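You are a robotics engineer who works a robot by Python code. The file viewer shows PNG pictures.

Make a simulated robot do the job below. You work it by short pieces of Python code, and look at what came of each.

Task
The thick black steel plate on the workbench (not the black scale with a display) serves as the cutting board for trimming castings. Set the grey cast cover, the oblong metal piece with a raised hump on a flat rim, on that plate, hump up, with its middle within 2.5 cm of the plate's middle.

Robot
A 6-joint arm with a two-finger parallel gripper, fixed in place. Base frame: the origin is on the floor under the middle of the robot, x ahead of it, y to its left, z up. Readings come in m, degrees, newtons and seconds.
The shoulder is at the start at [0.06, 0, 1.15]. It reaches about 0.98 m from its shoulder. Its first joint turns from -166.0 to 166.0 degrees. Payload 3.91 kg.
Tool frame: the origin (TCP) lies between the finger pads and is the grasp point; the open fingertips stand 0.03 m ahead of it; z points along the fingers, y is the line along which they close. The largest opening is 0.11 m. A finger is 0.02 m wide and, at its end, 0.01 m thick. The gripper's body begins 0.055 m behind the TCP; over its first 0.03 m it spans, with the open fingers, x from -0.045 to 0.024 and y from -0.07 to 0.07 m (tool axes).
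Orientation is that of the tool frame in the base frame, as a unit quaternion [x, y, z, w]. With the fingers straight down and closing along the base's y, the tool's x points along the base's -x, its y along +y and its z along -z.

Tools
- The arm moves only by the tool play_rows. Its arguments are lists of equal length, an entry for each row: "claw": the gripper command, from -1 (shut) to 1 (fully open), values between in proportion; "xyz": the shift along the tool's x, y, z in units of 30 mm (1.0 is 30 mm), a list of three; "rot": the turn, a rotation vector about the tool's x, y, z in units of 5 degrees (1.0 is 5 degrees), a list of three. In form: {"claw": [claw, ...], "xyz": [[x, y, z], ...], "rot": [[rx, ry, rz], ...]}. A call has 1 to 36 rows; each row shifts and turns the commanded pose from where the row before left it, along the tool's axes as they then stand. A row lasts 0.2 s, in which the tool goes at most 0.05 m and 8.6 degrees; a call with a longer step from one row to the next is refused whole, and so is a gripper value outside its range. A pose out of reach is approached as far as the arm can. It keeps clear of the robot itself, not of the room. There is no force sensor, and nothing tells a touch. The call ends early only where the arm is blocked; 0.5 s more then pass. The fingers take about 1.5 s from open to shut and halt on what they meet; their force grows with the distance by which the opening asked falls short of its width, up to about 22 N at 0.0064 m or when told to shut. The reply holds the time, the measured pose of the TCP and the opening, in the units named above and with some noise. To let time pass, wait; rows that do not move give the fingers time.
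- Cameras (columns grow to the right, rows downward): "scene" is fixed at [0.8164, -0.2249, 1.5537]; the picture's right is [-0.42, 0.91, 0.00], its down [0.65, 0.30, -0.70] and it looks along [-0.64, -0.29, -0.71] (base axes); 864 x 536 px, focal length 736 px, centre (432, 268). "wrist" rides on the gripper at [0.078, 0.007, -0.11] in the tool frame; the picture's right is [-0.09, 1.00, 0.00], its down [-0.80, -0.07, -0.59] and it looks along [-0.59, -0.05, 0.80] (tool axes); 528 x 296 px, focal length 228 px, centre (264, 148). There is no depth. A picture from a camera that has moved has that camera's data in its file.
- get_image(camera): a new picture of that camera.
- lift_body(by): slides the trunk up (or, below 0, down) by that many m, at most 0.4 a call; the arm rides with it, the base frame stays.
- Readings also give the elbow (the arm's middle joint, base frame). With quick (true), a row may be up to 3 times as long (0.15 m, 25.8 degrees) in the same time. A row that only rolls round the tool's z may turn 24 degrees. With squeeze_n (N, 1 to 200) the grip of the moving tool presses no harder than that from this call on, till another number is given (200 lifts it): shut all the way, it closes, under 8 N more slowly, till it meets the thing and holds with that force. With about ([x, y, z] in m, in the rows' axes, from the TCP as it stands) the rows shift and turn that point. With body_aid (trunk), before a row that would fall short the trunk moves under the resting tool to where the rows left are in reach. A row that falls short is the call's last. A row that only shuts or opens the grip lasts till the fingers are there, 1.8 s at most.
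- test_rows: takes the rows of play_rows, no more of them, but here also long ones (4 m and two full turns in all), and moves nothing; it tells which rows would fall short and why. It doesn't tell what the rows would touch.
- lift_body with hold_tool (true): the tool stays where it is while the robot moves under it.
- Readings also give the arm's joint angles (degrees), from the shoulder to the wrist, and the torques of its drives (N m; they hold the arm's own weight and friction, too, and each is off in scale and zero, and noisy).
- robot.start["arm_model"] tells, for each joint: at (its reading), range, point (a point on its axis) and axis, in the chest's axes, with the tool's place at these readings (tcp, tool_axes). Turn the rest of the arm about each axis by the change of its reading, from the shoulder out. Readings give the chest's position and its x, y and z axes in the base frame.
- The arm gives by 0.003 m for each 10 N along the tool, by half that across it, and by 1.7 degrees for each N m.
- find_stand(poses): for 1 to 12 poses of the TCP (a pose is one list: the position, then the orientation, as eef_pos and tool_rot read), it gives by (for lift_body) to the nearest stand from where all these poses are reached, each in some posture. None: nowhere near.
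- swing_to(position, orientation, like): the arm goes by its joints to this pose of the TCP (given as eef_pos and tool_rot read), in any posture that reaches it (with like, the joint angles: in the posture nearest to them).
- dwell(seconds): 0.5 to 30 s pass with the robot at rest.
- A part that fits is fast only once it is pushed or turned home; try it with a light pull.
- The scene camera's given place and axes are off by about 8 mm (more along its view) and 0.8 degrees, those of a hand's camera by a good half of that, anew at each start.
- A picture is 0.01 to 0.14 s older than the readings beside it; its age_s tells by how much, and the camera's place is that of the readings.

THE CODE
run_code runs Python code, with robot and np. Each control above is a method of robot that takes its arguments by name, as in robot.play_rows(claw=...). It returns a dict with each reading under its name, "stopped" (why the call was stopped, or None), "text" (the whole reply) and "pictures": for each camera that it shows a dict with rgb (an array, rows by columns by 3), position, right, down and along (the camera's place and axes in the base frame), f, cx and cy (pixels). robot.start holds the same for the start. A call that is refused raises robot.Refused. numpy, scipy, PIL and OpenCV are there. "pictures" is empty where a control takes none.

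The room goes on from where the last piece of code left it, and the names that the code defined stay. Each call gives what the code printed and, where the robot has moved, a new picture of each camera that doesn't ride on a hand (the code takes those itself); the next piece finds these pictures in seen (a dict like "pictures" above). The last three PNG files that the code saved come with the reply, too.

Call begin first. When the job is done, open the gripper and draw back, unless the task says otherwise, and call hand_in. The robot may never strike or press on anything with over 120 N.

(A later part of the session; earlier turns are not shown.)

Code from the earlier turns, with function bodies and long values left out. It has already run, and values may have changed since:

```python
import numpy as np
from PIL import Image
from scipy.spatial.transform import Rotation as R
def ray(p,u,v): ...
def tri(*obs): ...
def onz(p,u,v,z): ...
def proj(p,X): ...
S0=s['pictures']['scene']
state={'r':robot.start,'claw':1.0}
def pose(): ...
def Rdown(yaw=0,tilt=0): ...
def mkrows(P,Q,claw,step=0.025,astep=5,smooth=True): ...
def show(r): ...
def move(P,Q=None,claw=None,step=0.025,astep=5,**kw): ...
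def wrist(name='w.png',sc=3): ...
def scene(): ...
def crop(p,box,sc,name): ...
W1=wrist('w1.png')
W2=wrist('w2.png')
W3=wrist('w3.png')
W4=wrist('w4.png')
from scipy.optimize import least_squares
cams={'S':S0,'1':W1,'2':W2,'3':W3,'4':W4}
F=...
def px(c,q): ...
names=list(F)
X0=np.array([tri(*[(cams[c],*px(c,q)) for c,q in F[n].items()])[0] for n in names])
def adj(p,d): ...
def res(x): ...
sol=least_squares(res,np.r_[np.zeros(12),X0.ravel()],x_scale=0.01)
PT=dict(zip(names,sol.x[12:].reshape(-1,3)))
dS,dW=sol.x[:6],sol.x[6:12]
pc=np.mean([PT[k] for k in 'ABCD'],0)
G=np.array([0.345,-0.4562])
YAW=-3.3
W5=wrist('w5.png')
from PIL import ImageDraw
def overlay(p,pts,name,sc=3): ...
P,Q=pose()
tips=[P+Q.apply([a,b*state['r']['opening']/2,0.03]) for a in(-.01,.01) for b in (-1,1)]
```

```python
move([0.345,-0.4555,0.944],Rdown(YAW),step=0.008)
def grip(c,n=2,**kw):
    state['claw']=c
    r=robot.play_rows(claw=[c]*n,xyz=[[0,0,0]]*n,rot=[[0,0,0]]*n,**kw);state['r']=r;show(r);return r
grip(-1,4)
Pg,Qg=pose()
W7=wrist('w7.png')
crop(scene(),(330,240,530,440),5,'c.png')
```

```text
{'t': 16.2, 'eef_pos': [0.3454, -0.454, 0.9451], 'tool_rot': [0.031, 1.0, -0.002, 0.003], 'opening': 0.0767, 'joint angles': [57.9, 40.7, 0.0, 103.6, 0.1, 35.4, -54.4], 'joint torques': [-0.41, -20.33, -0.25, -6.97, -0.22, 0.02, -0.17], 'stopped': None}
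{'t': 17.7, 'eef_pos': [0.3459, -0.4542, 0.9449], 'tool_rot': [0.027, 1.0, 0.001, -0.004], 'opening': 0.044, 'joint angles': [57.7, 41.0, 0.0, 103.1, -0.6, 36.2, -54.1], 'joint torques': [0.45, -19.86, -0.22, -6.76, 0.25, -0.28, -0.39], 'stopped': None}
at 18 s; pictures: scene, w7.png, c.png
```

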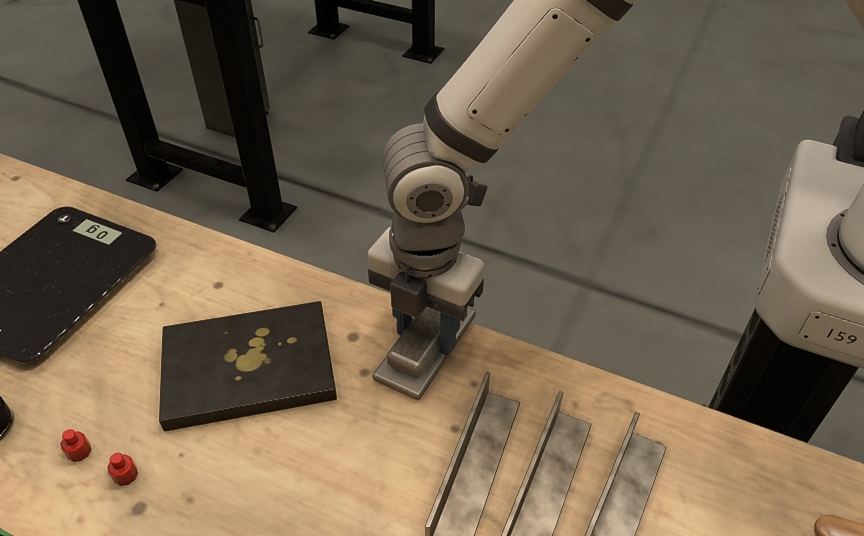

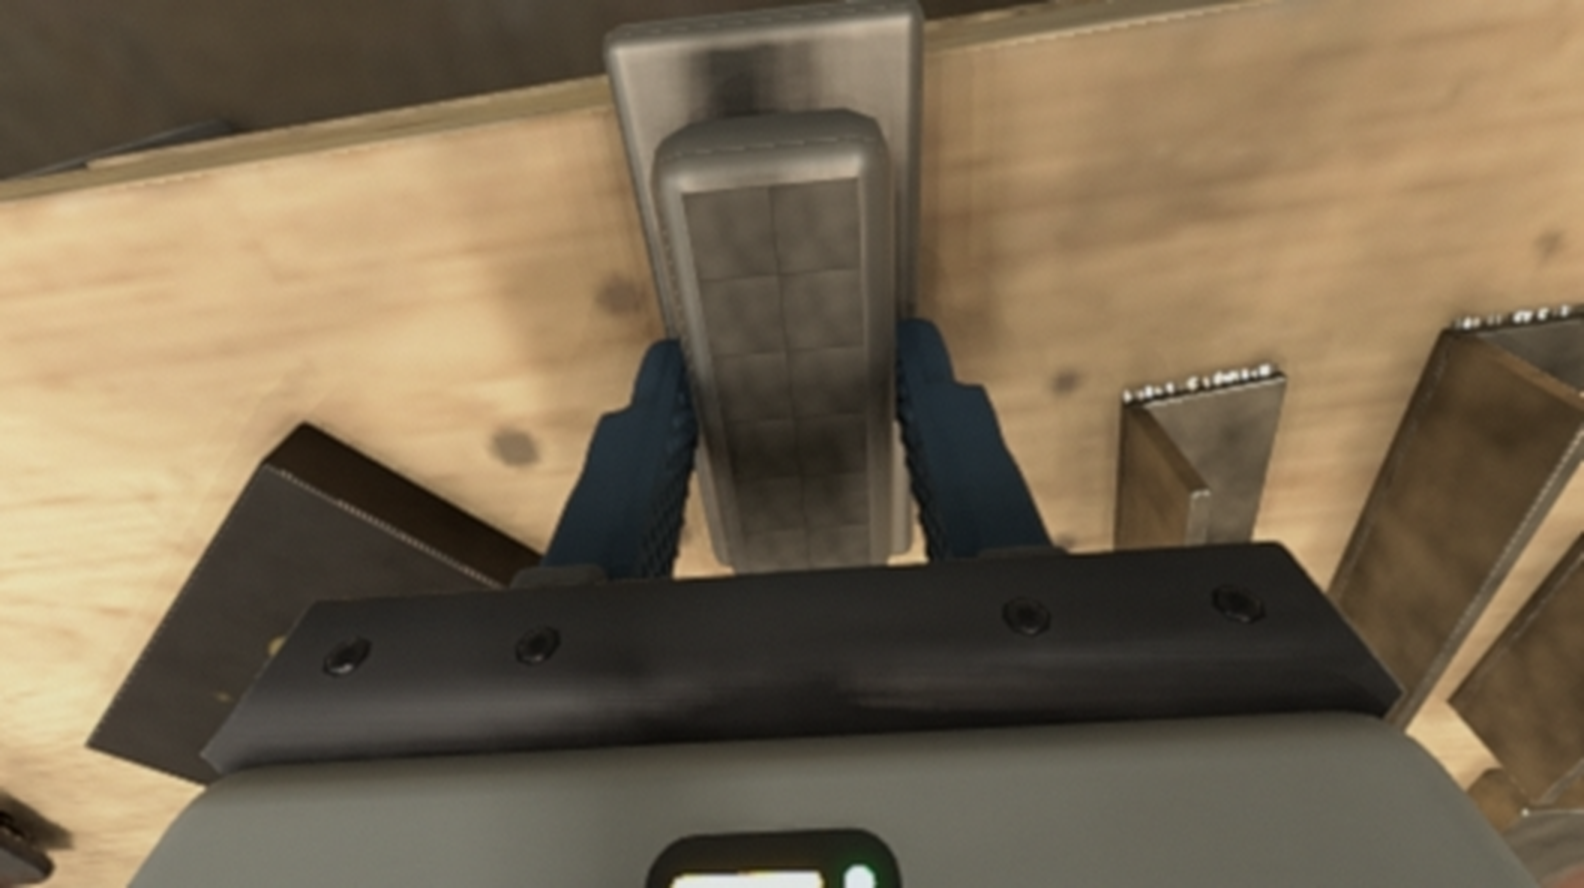

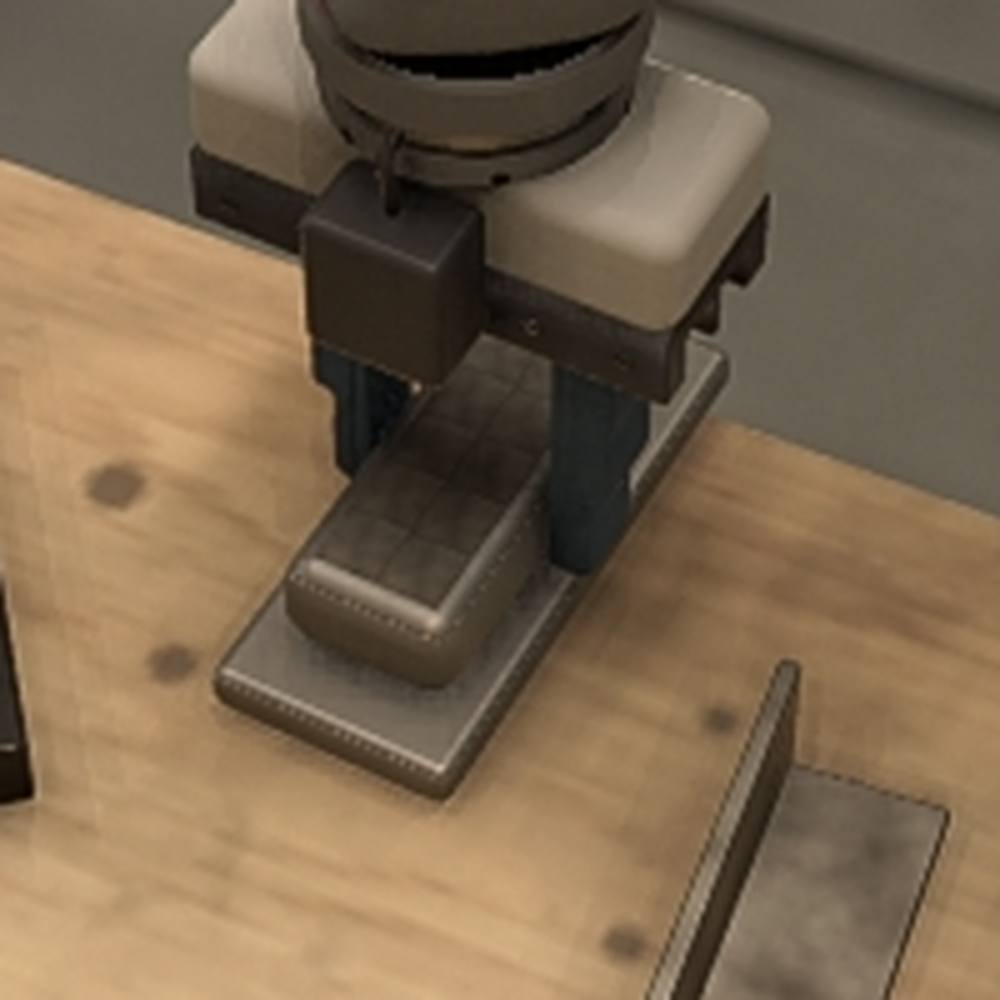

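```python
move([Pg[0],Pg[1],0.960],Rdown(YAW),step=0.004)
W8=wrist('w8.png')
crop(scene(),(330,240,530,440),5,'c.png')
```

```text
{'t': 19.2, 'eef_pos': [0.3459, -0.4528, 0.959], 'tool_rot': [0.032, 0.999, -0.001, 0.002], 'opening': 0.044, 'joint angles': [57.8, 39.2, 0.0, 103.7, 0.2, 37.0, -54.3], 'joint torques': [-0.34, -21.9, -0.68, -7.96, -0.18, 0.06, -0.12], 'stopped': None}
at 19 s; pictures: scene, w8.png, c.png
```

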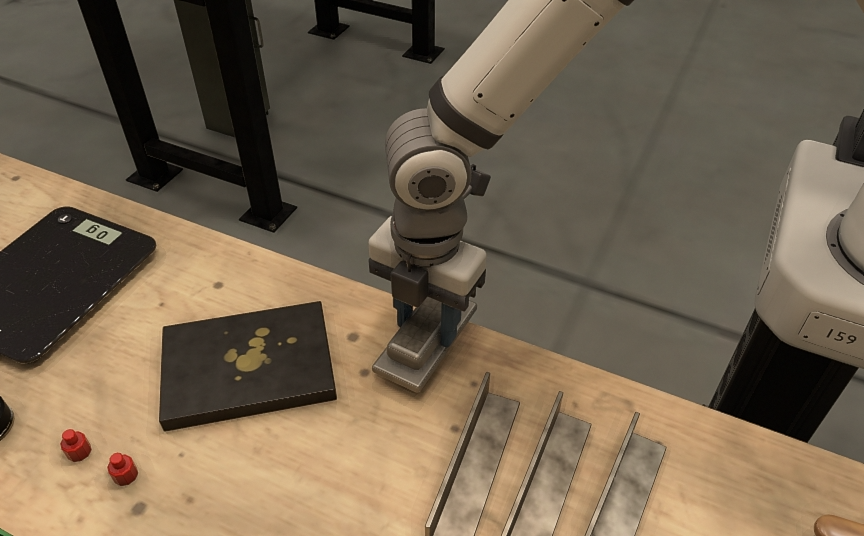

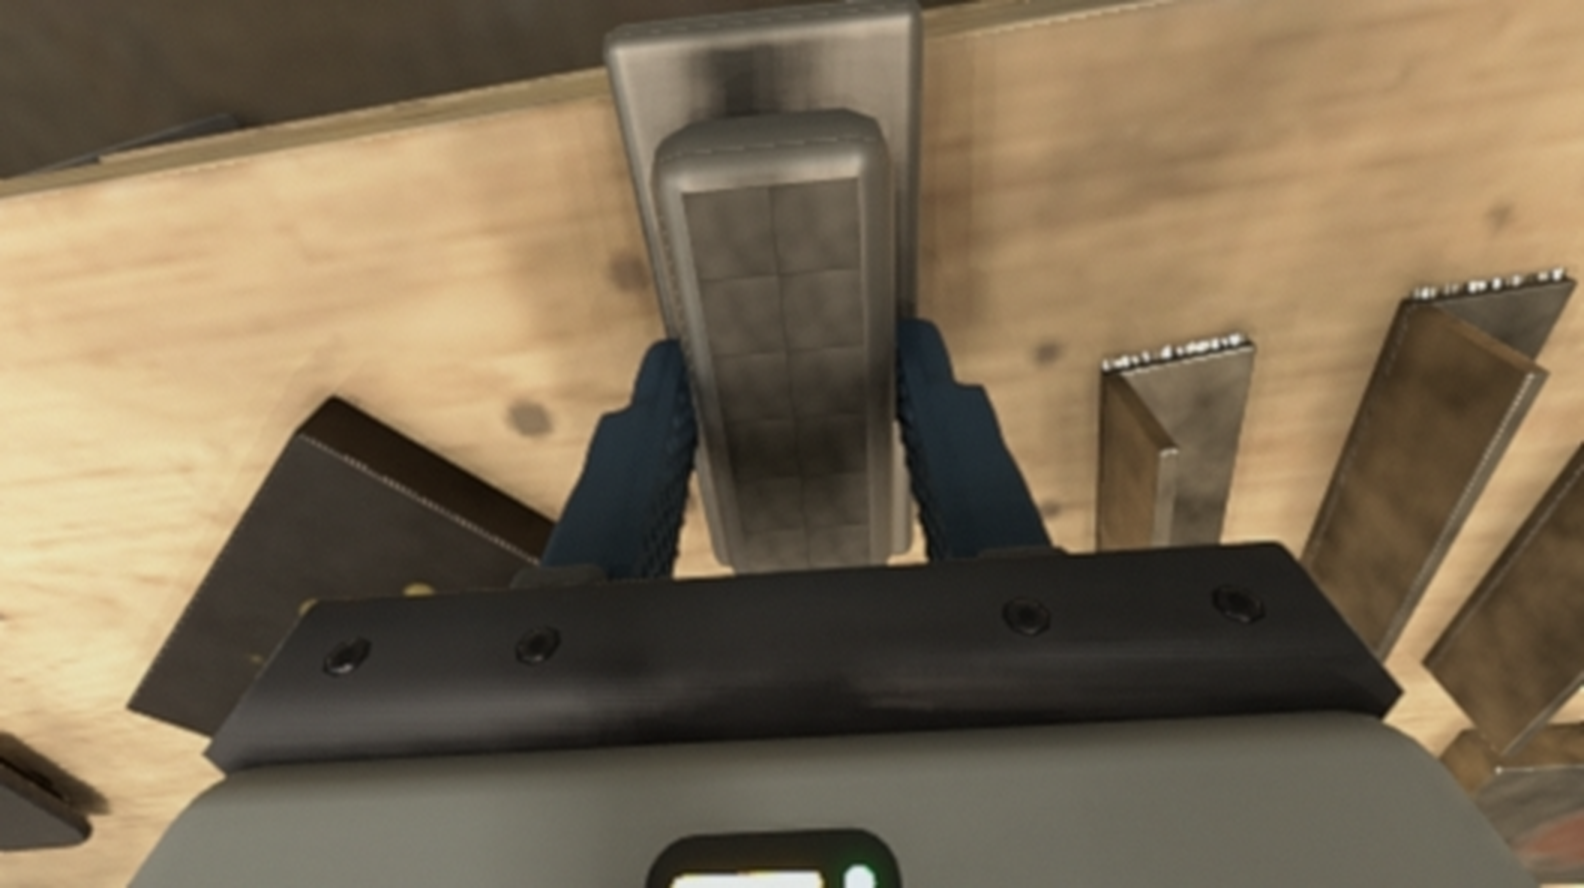

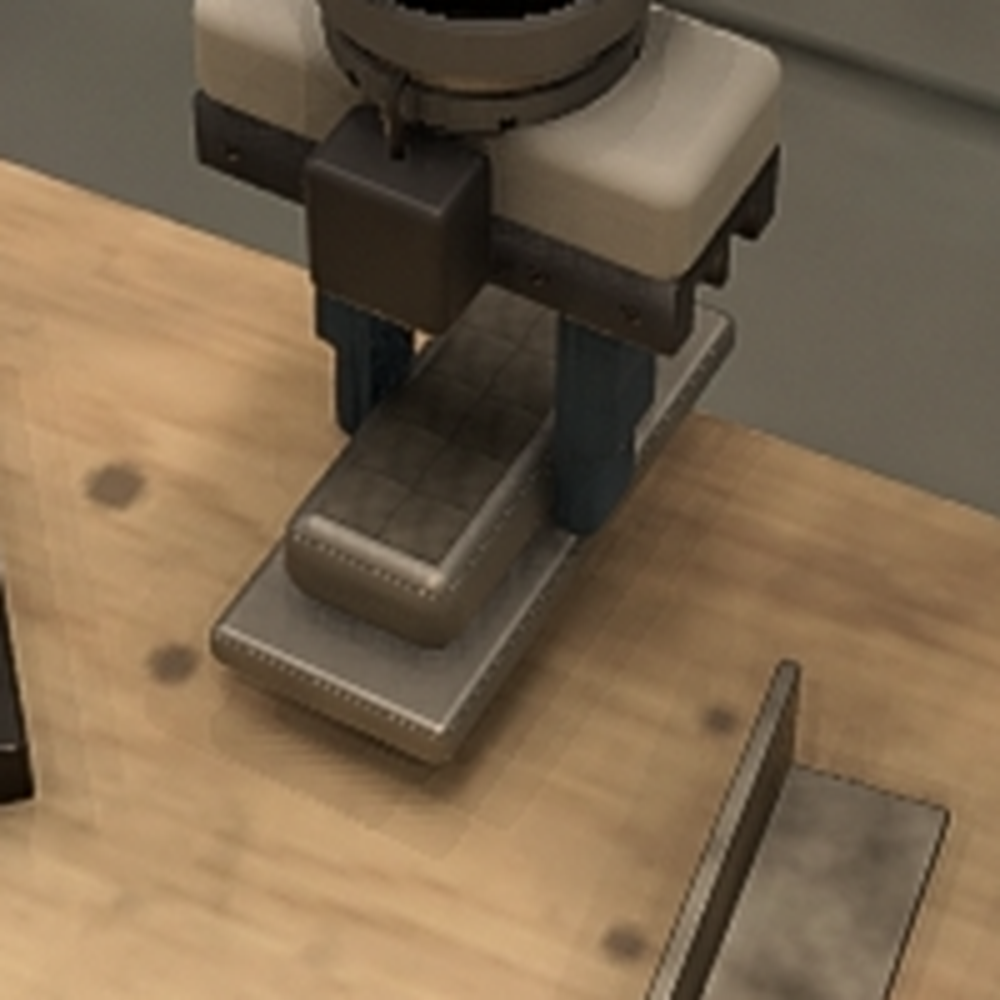

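```python
ax=(PT['B']-PT['A'])+(PT['C']-PT['D']);PY=np.degrees(np.arctan2(ax[1],ax[0]));print(PY)
move([Pg[0],Pg[1],1.005],Rdown(YAW),step=0.01)
T=np.array([pc[0],pc[1]])
print(robot.test_rows(**mkrows([*T,1.005],Rdown(PY),-1,0.014,3.5))['text'])
move([*T,1.005],Rdown(PY),step=0.014,astep=3.5)
W9=wrist('w9.png')
S9=scene();crop(S9,(130,220,400,450),4,'c.png')
```

```text
-52.19868150236687
{'t': 21.2, 'eef_pos': [0.3455, -0.4559, 1.0058], 'tool_rot': [0.027, 1.0, -0.001, 0.001], 'opening': 0.044, 'joint angles': [57.9, 34.7, 0.0, 102.7, 0.1, 42.5, -55.0], 'joint torques': [0.02, -20.63, -0.6, -8.26, -0.15, 0.09, -0.24], 'stopped': None}
every row is in reach
{'t': 25.5, 'eef_pos': [0.4547, -0.6233, 1.0039], 'tool_rot': [0.441, 0.897, -0.001, -0.003], 'opening': 0.044, 'joint angles': [57.6, 63.6, 0.0, 45.4, -0.2, 71.2, -5.1], 'joint torques': [0.62, -29.79, 0.0, -10.77, -0.26, 0.14, -0.26], 'stopped': None}
at 25 s; pictures: scene, w9.png, c.png
```

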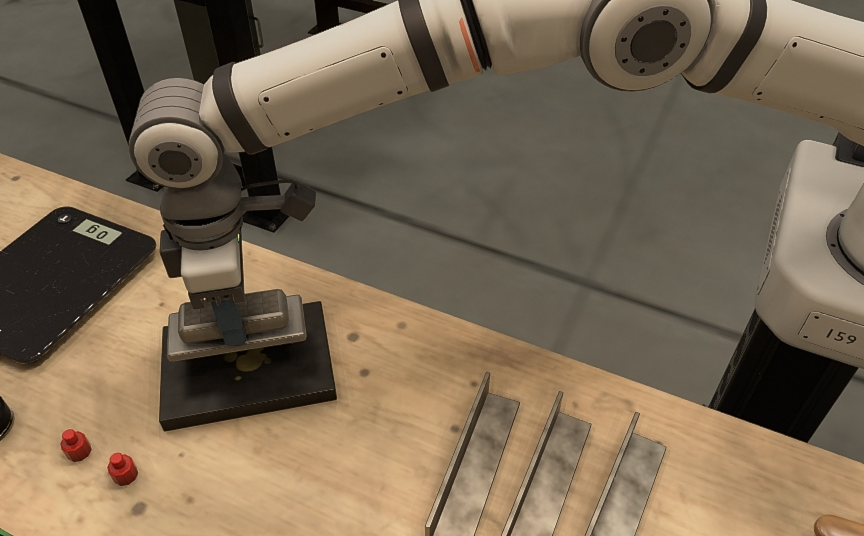

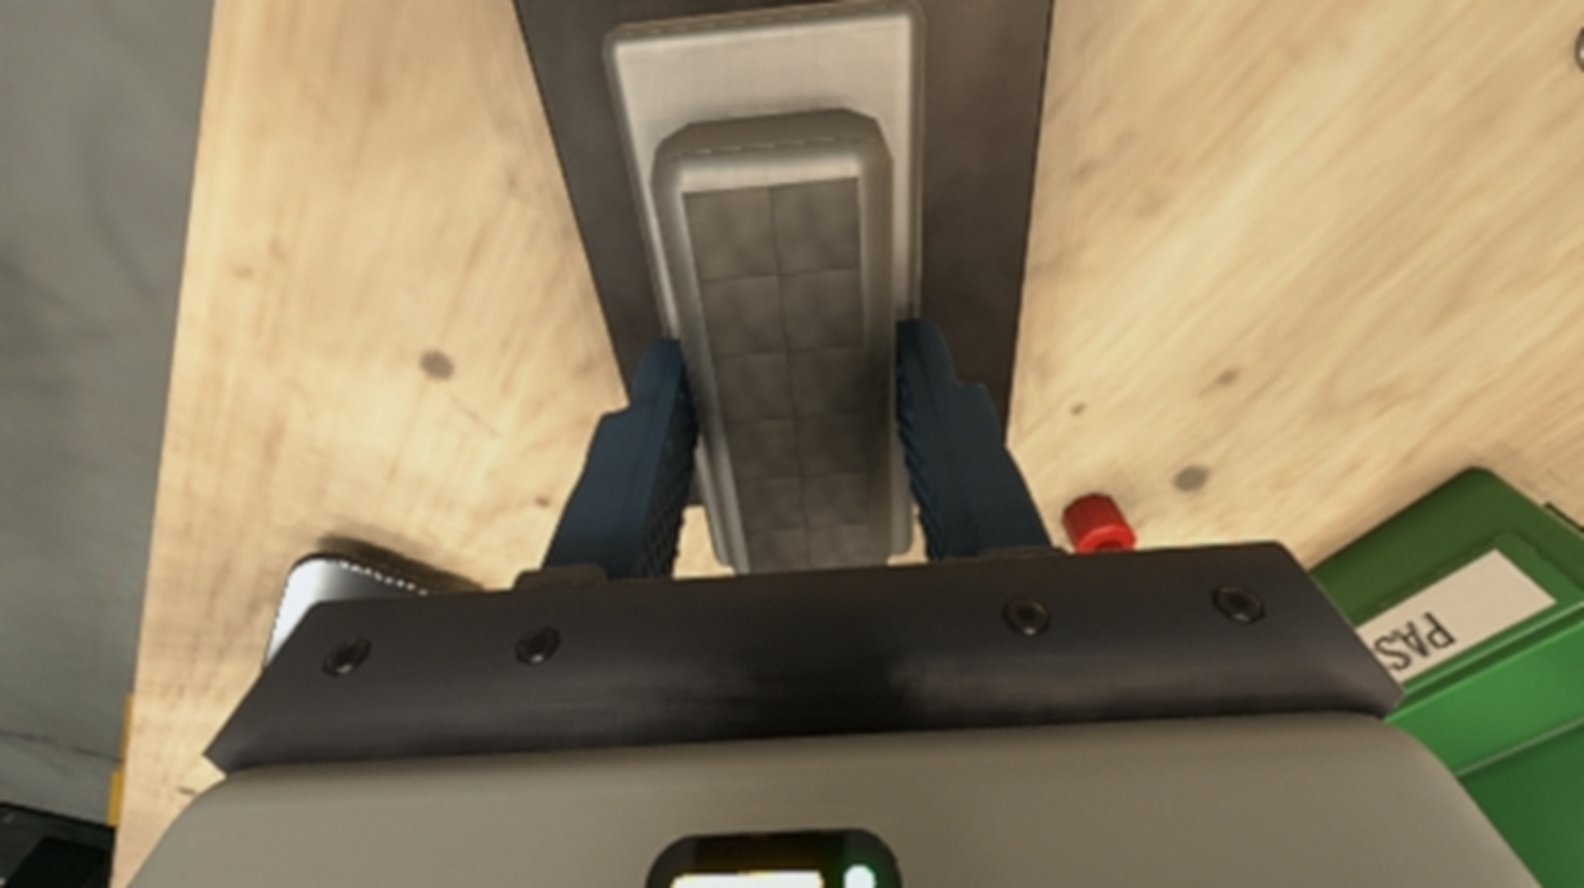

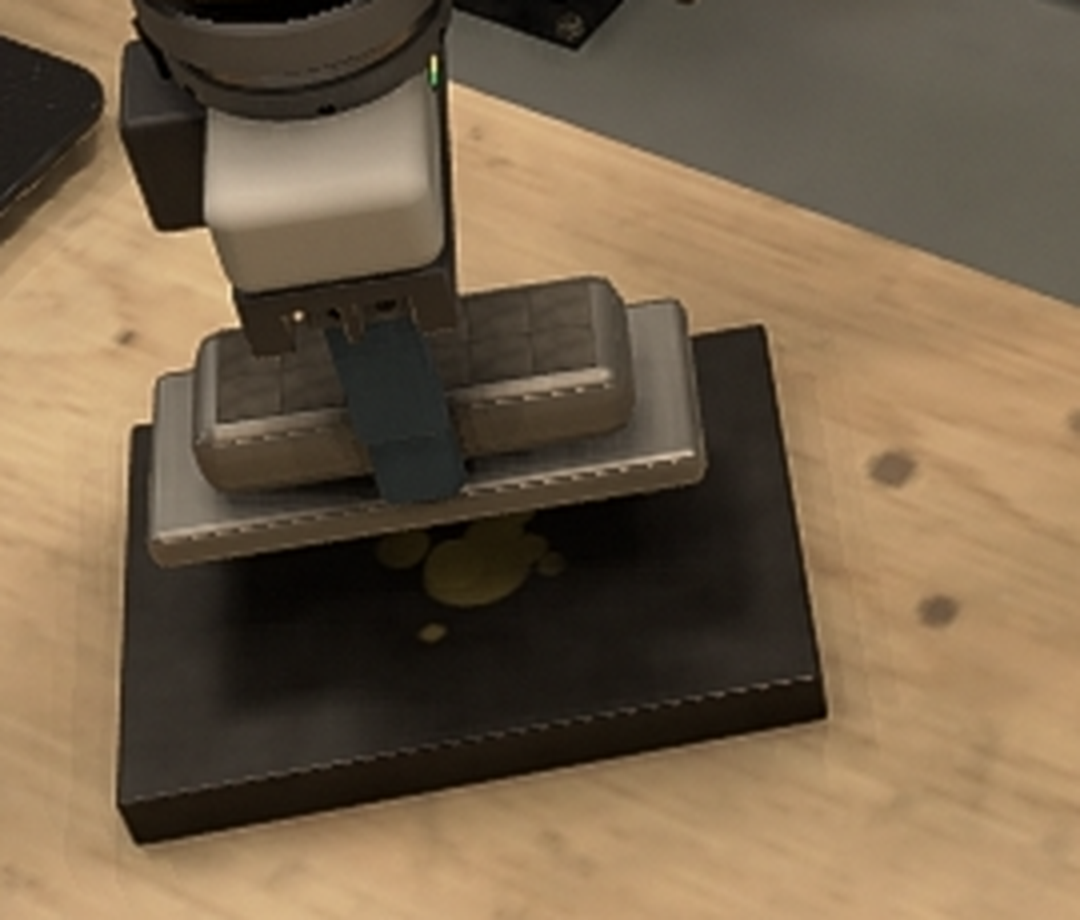

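```python
move([*T,0.974],Rdown(PY),step=0.007)
move([*T,0.9632],Rdown(PY),step=0.0025)
W10=wrist('w10.png')
S10=scene();crop(S10,(130,220,400,450),4,'c.png')
```

```text
{'t': 27.5, 'eef_pos': [0.4552, -0.6211, 0.9731], 'tool_rot': [0.439, 0.899, 0.004, -0.001], 'opening': 0.044, 'joint angles': [57.6, 65.3, 0.0, 46.6, 0.3, 68.3, -5.9], 'joint torques': [-0.38, -30.15, 0.03, -10.36, -0.16, -0.02, -0.18], 'stopped': None}
{'t': 29.4, 'eef_pos': [0.4535, -0.6222, 0.9656], 'tool_rot': [0.44, 0.898, -0.003, 0.002], 'opening': 0.044, 'joint angles': [57.7, 65.5, 0.0, 47.6, -0.2, 66.5, -5.4], 'joint torques': [1.13, -28.61, -0.39, -10.25, -0.38, -0.18, -0.25], 'stopped': None}
at 29 s; pictures: scene, w10.png, c.png
```

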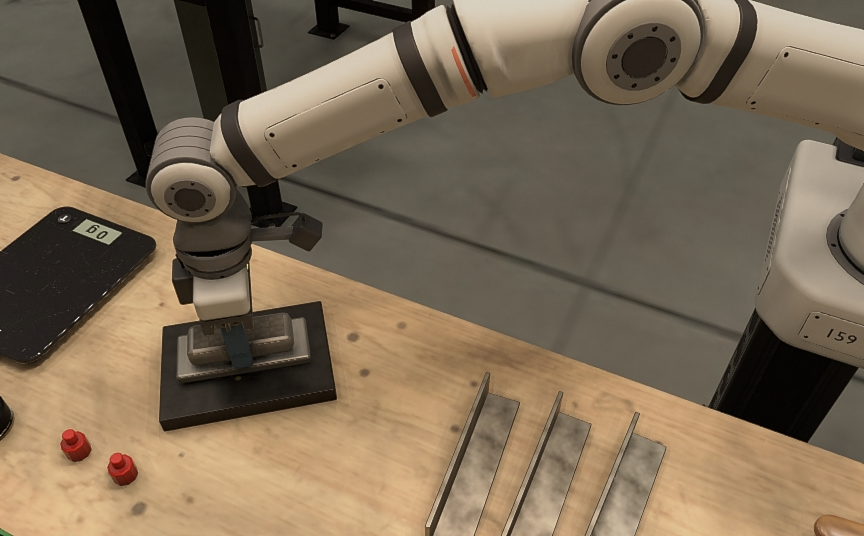

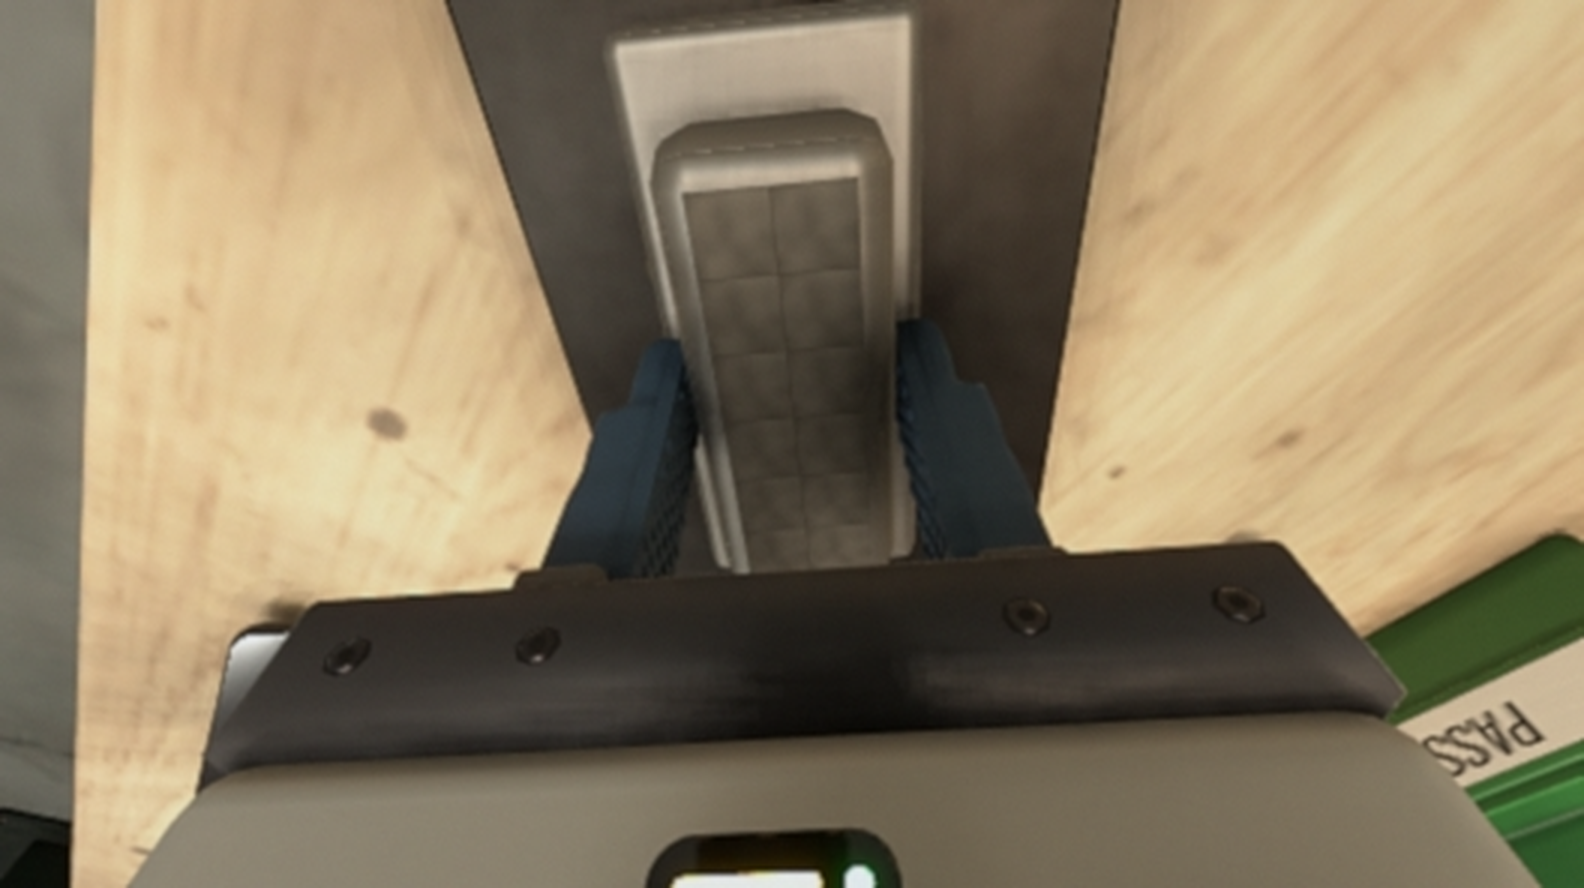

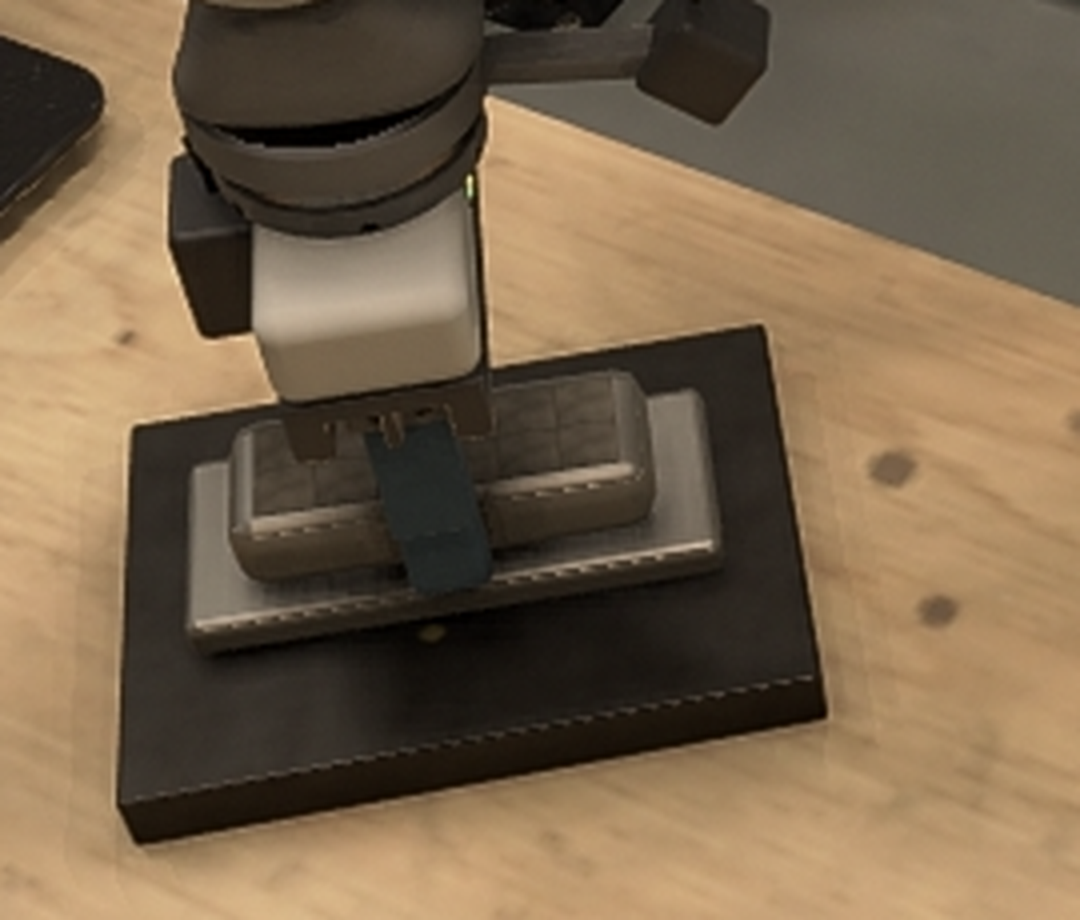

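```python
r=robot.play_rows(claw=[-1]*3,xyz=[[0,0,0.025],[0,0,0.025],[0,0,0]],rot=[[0,0,0]]*3);state['r']=r;show(r)
```

```text
{'t': 30.0, 'eef_pos': [0.4534, -0.6222, 0.9649], 'tool_rot': [0.441, 0.898, -0.001, 0.0], 'opening': 0.044, 'joint angles': [57.7, 65.8, 0.0, 47.1, 0.0, 66.9, -5.5], 'joint torques': [-0.32, -25.28, -0.12, -8.61, -0.13, 0.06, -0.19], 'stopped': None}
at 30 s; pictures: scene
```

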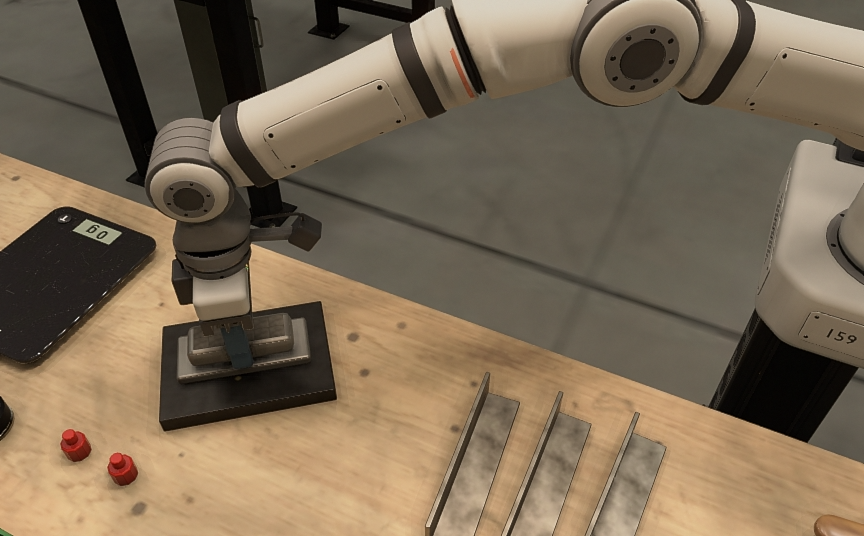

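```python
grip(0.4,4)
P,Q=pose()
move([P[0],P[1],1.0],Rdown(PY),step=0.008)
move([P[0],P[1],1.08],Rdown(PY),claw=1,step=0.02)
move([0.385,-0.62,1.08],Rdown(0),step=0.02,astep=6)
W11=wrist('w11.png')
S11=scene();crop(S11,(130,260,400,450),5,'c.png')
```

```text
{'t': 31.6, 'eef_pos': [0.4528, -0.6222, 0.9625], 'tool_rot': [0.44, 0.898, -0.004, 0.003], 'opening': 0.0769, 'joint angles': [57.7, 65.6, 0.0, 48.0, -0.1, 65.8, -5.4], 'joint torques': [-0.12, -27.35, -0.38, -9.13, -0.14, 0.0, -0.28], 'stopped': None}
{'t': 33.7, 'eef_pos': [0.4539, -0.6219, 0.9998], 'tool_rot': [0.44, 0.898, -0.001, 0.0], 'opening': 0.0769, 'joint angles': [57.7, 63.4, 0.0, 46.4, -0.1, 70.1, -5.5], 'joint torques': [-0.63, -26.12, -0.59, -9.39, -0.15, 0.04, -0.14], 'stopped': None}
{'t': 35.6, 'eef_pos': [0.4532, -0.6221, 1.079], 'tool_rot': [0.439, 0.898, 0.002, -0.003], 'opening': 0.1097, 'joint angles': [57.8, 60.4, 0.0, 40.0, 0.0, 79.9, -5.5], 'joint torques': [-0.1, -27.15, 0.02, -9.73, -0.19, -0.07, -0.19], 'stopped': None}
{'t': 38.2, 'eef_pos': [0.3846, -0.6217, 1.0811], 'tool_rot': [0.002, 1.0, 0.0, 0.001], 'opening': 0.1097, 'joint angles': [62.5, 51.6, 0.0, 57.0, 0.2, 71.2, -62.3], 'joint torques': [-0.42, -24.19, -0.24, -9.54, -0.24, 0.03, -0.13], 'stopped': None}
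at 38 s; pictures: scene, w11.png, c.png
```

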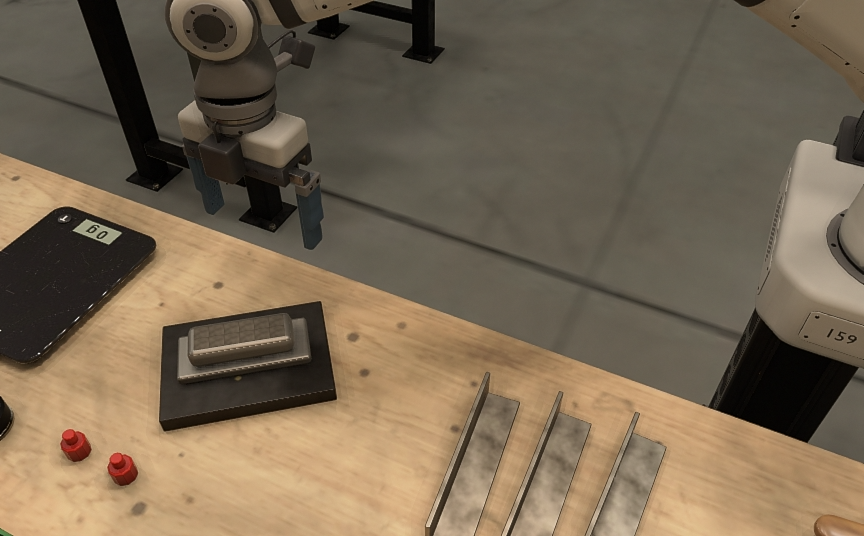

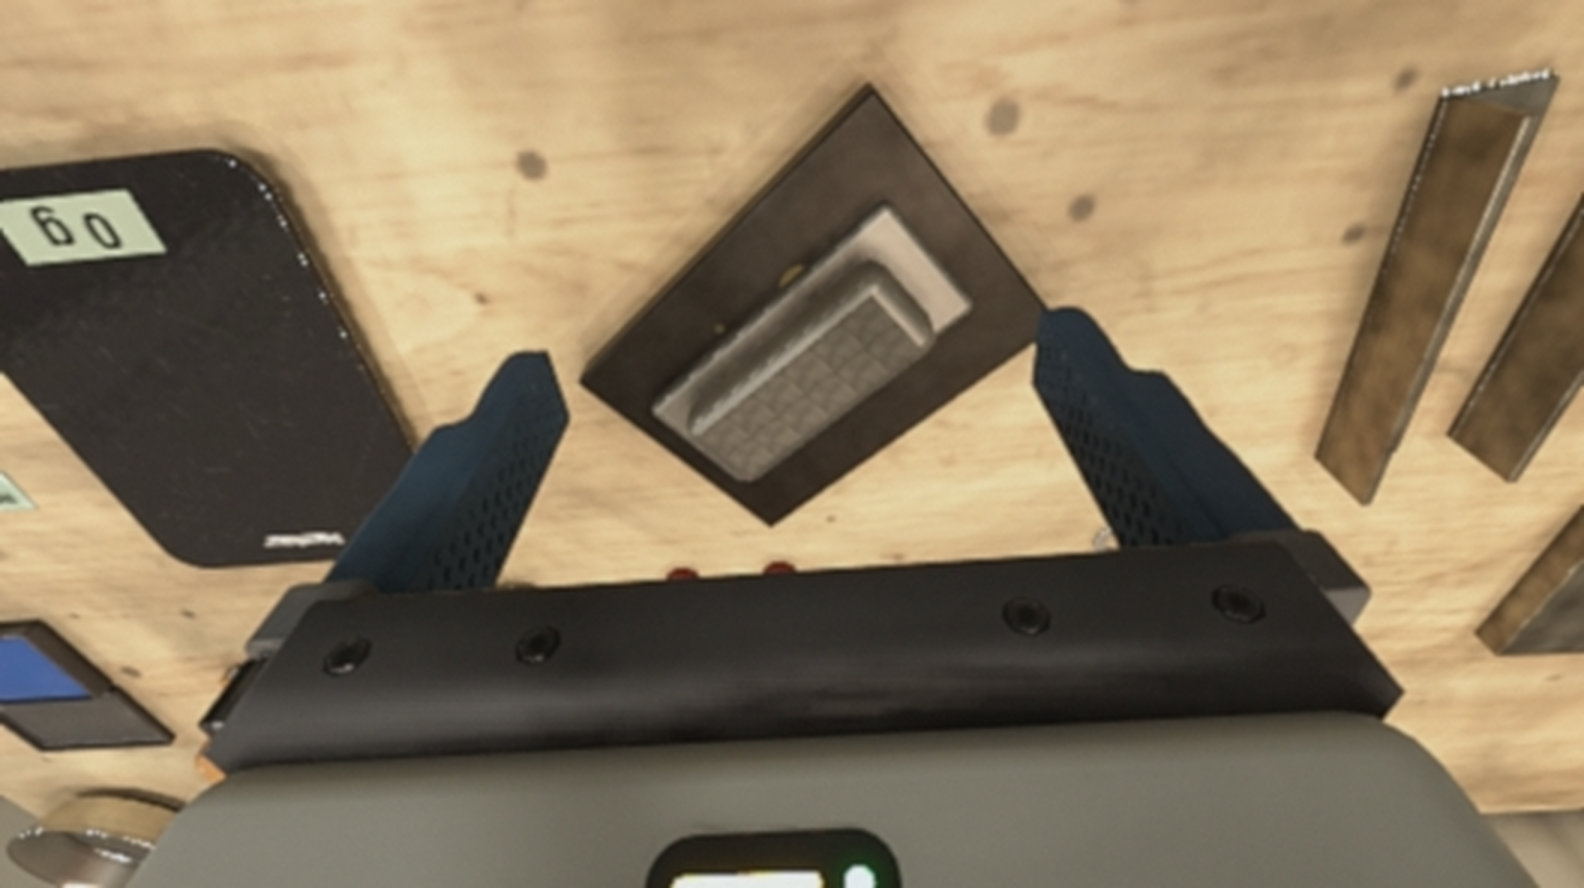

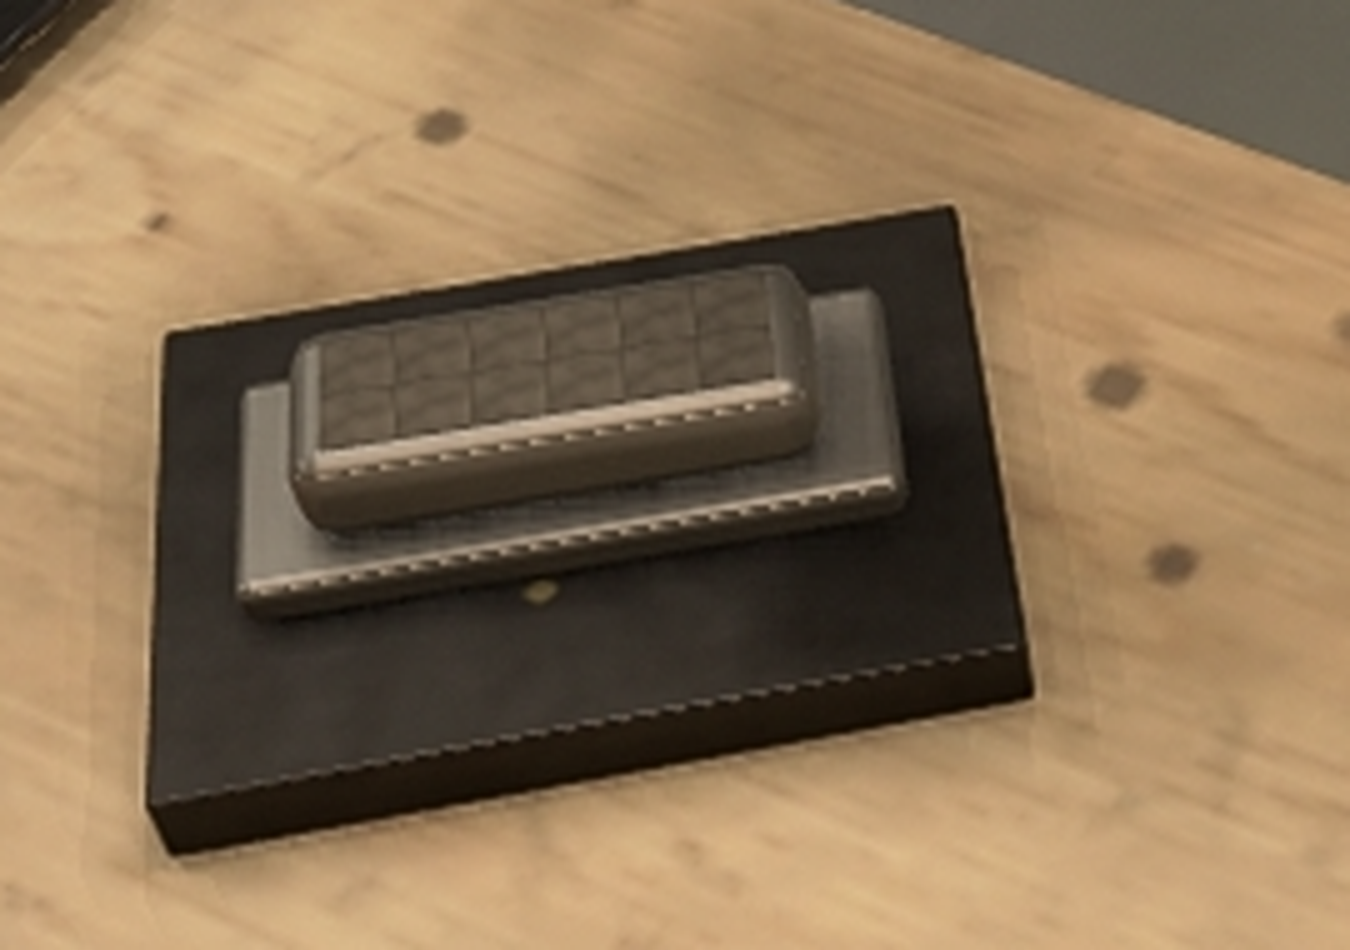

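```python
Sa=adj(S11,dS);Wa=adj(W11,dW)
f=lambda q,z:onz(Sa,130+q[0]/5,260+q[1]/5,z)
rim=np.mean([f(q,0.9295) for q in [(245,388),(875,290),(897,483),(243,590)]],0)
pl=np.mean([f(q,0.9195) for q in [(167,334),(955,206),(1023,646),(148,805)]],0)
print('scene',rim,pl,np.linalg.norm((rim-pl)[:2]))
rw=np.mean([onz(Wa,q[0]/3,q[1]/3,0.9295) for q in [(655,410),(971,305)]],0)
print('wrist',rw,np.linalg.norm((rw-pc)[:2]))
move([0.22,-0.48,1.13],Rdown(0),step=0.025)
```

```text
scene [ 0.4501 -0.6261  0.9295] [ 0.4546 -0.6223  0.9195] 0.005865895389160835
wrist [ 0.4534 -0.6262  0.9295] 0.003881608803907617
{'t': 41.0, 'eef_pos': [0.2189, -0.48, 1.13], 'tool_rot': [-0.002, 1.0, -0.003, 0.003], 'opening': 0.1097, 'joint angles': [71.7, 20.6, 0.0, 103.4, 0.3, 55.5, -72.1], 'joint torques': [-0.34, -15.0, -0.54, -8.64, -0.31, 0.07, -0.11], 'stopped': None}
at 41 s; pictures: scene
```

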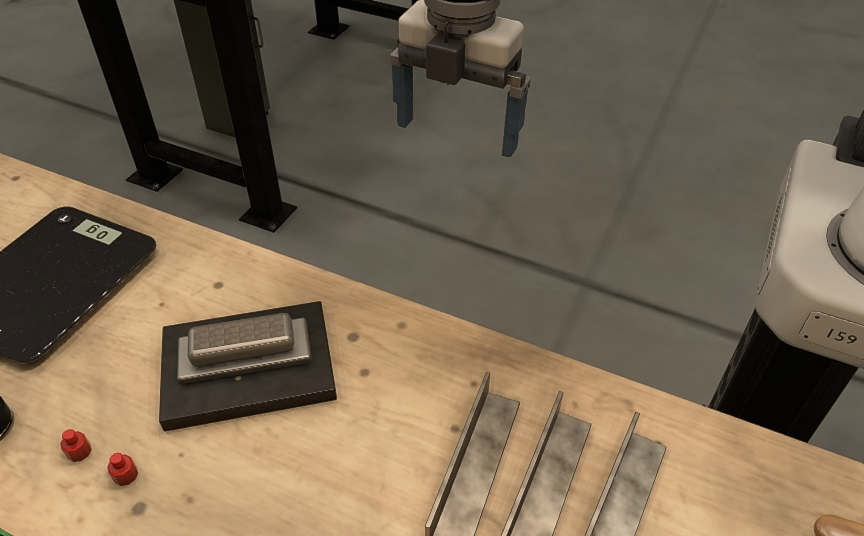

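Request:
hand_in()

```text
Handed in.
```

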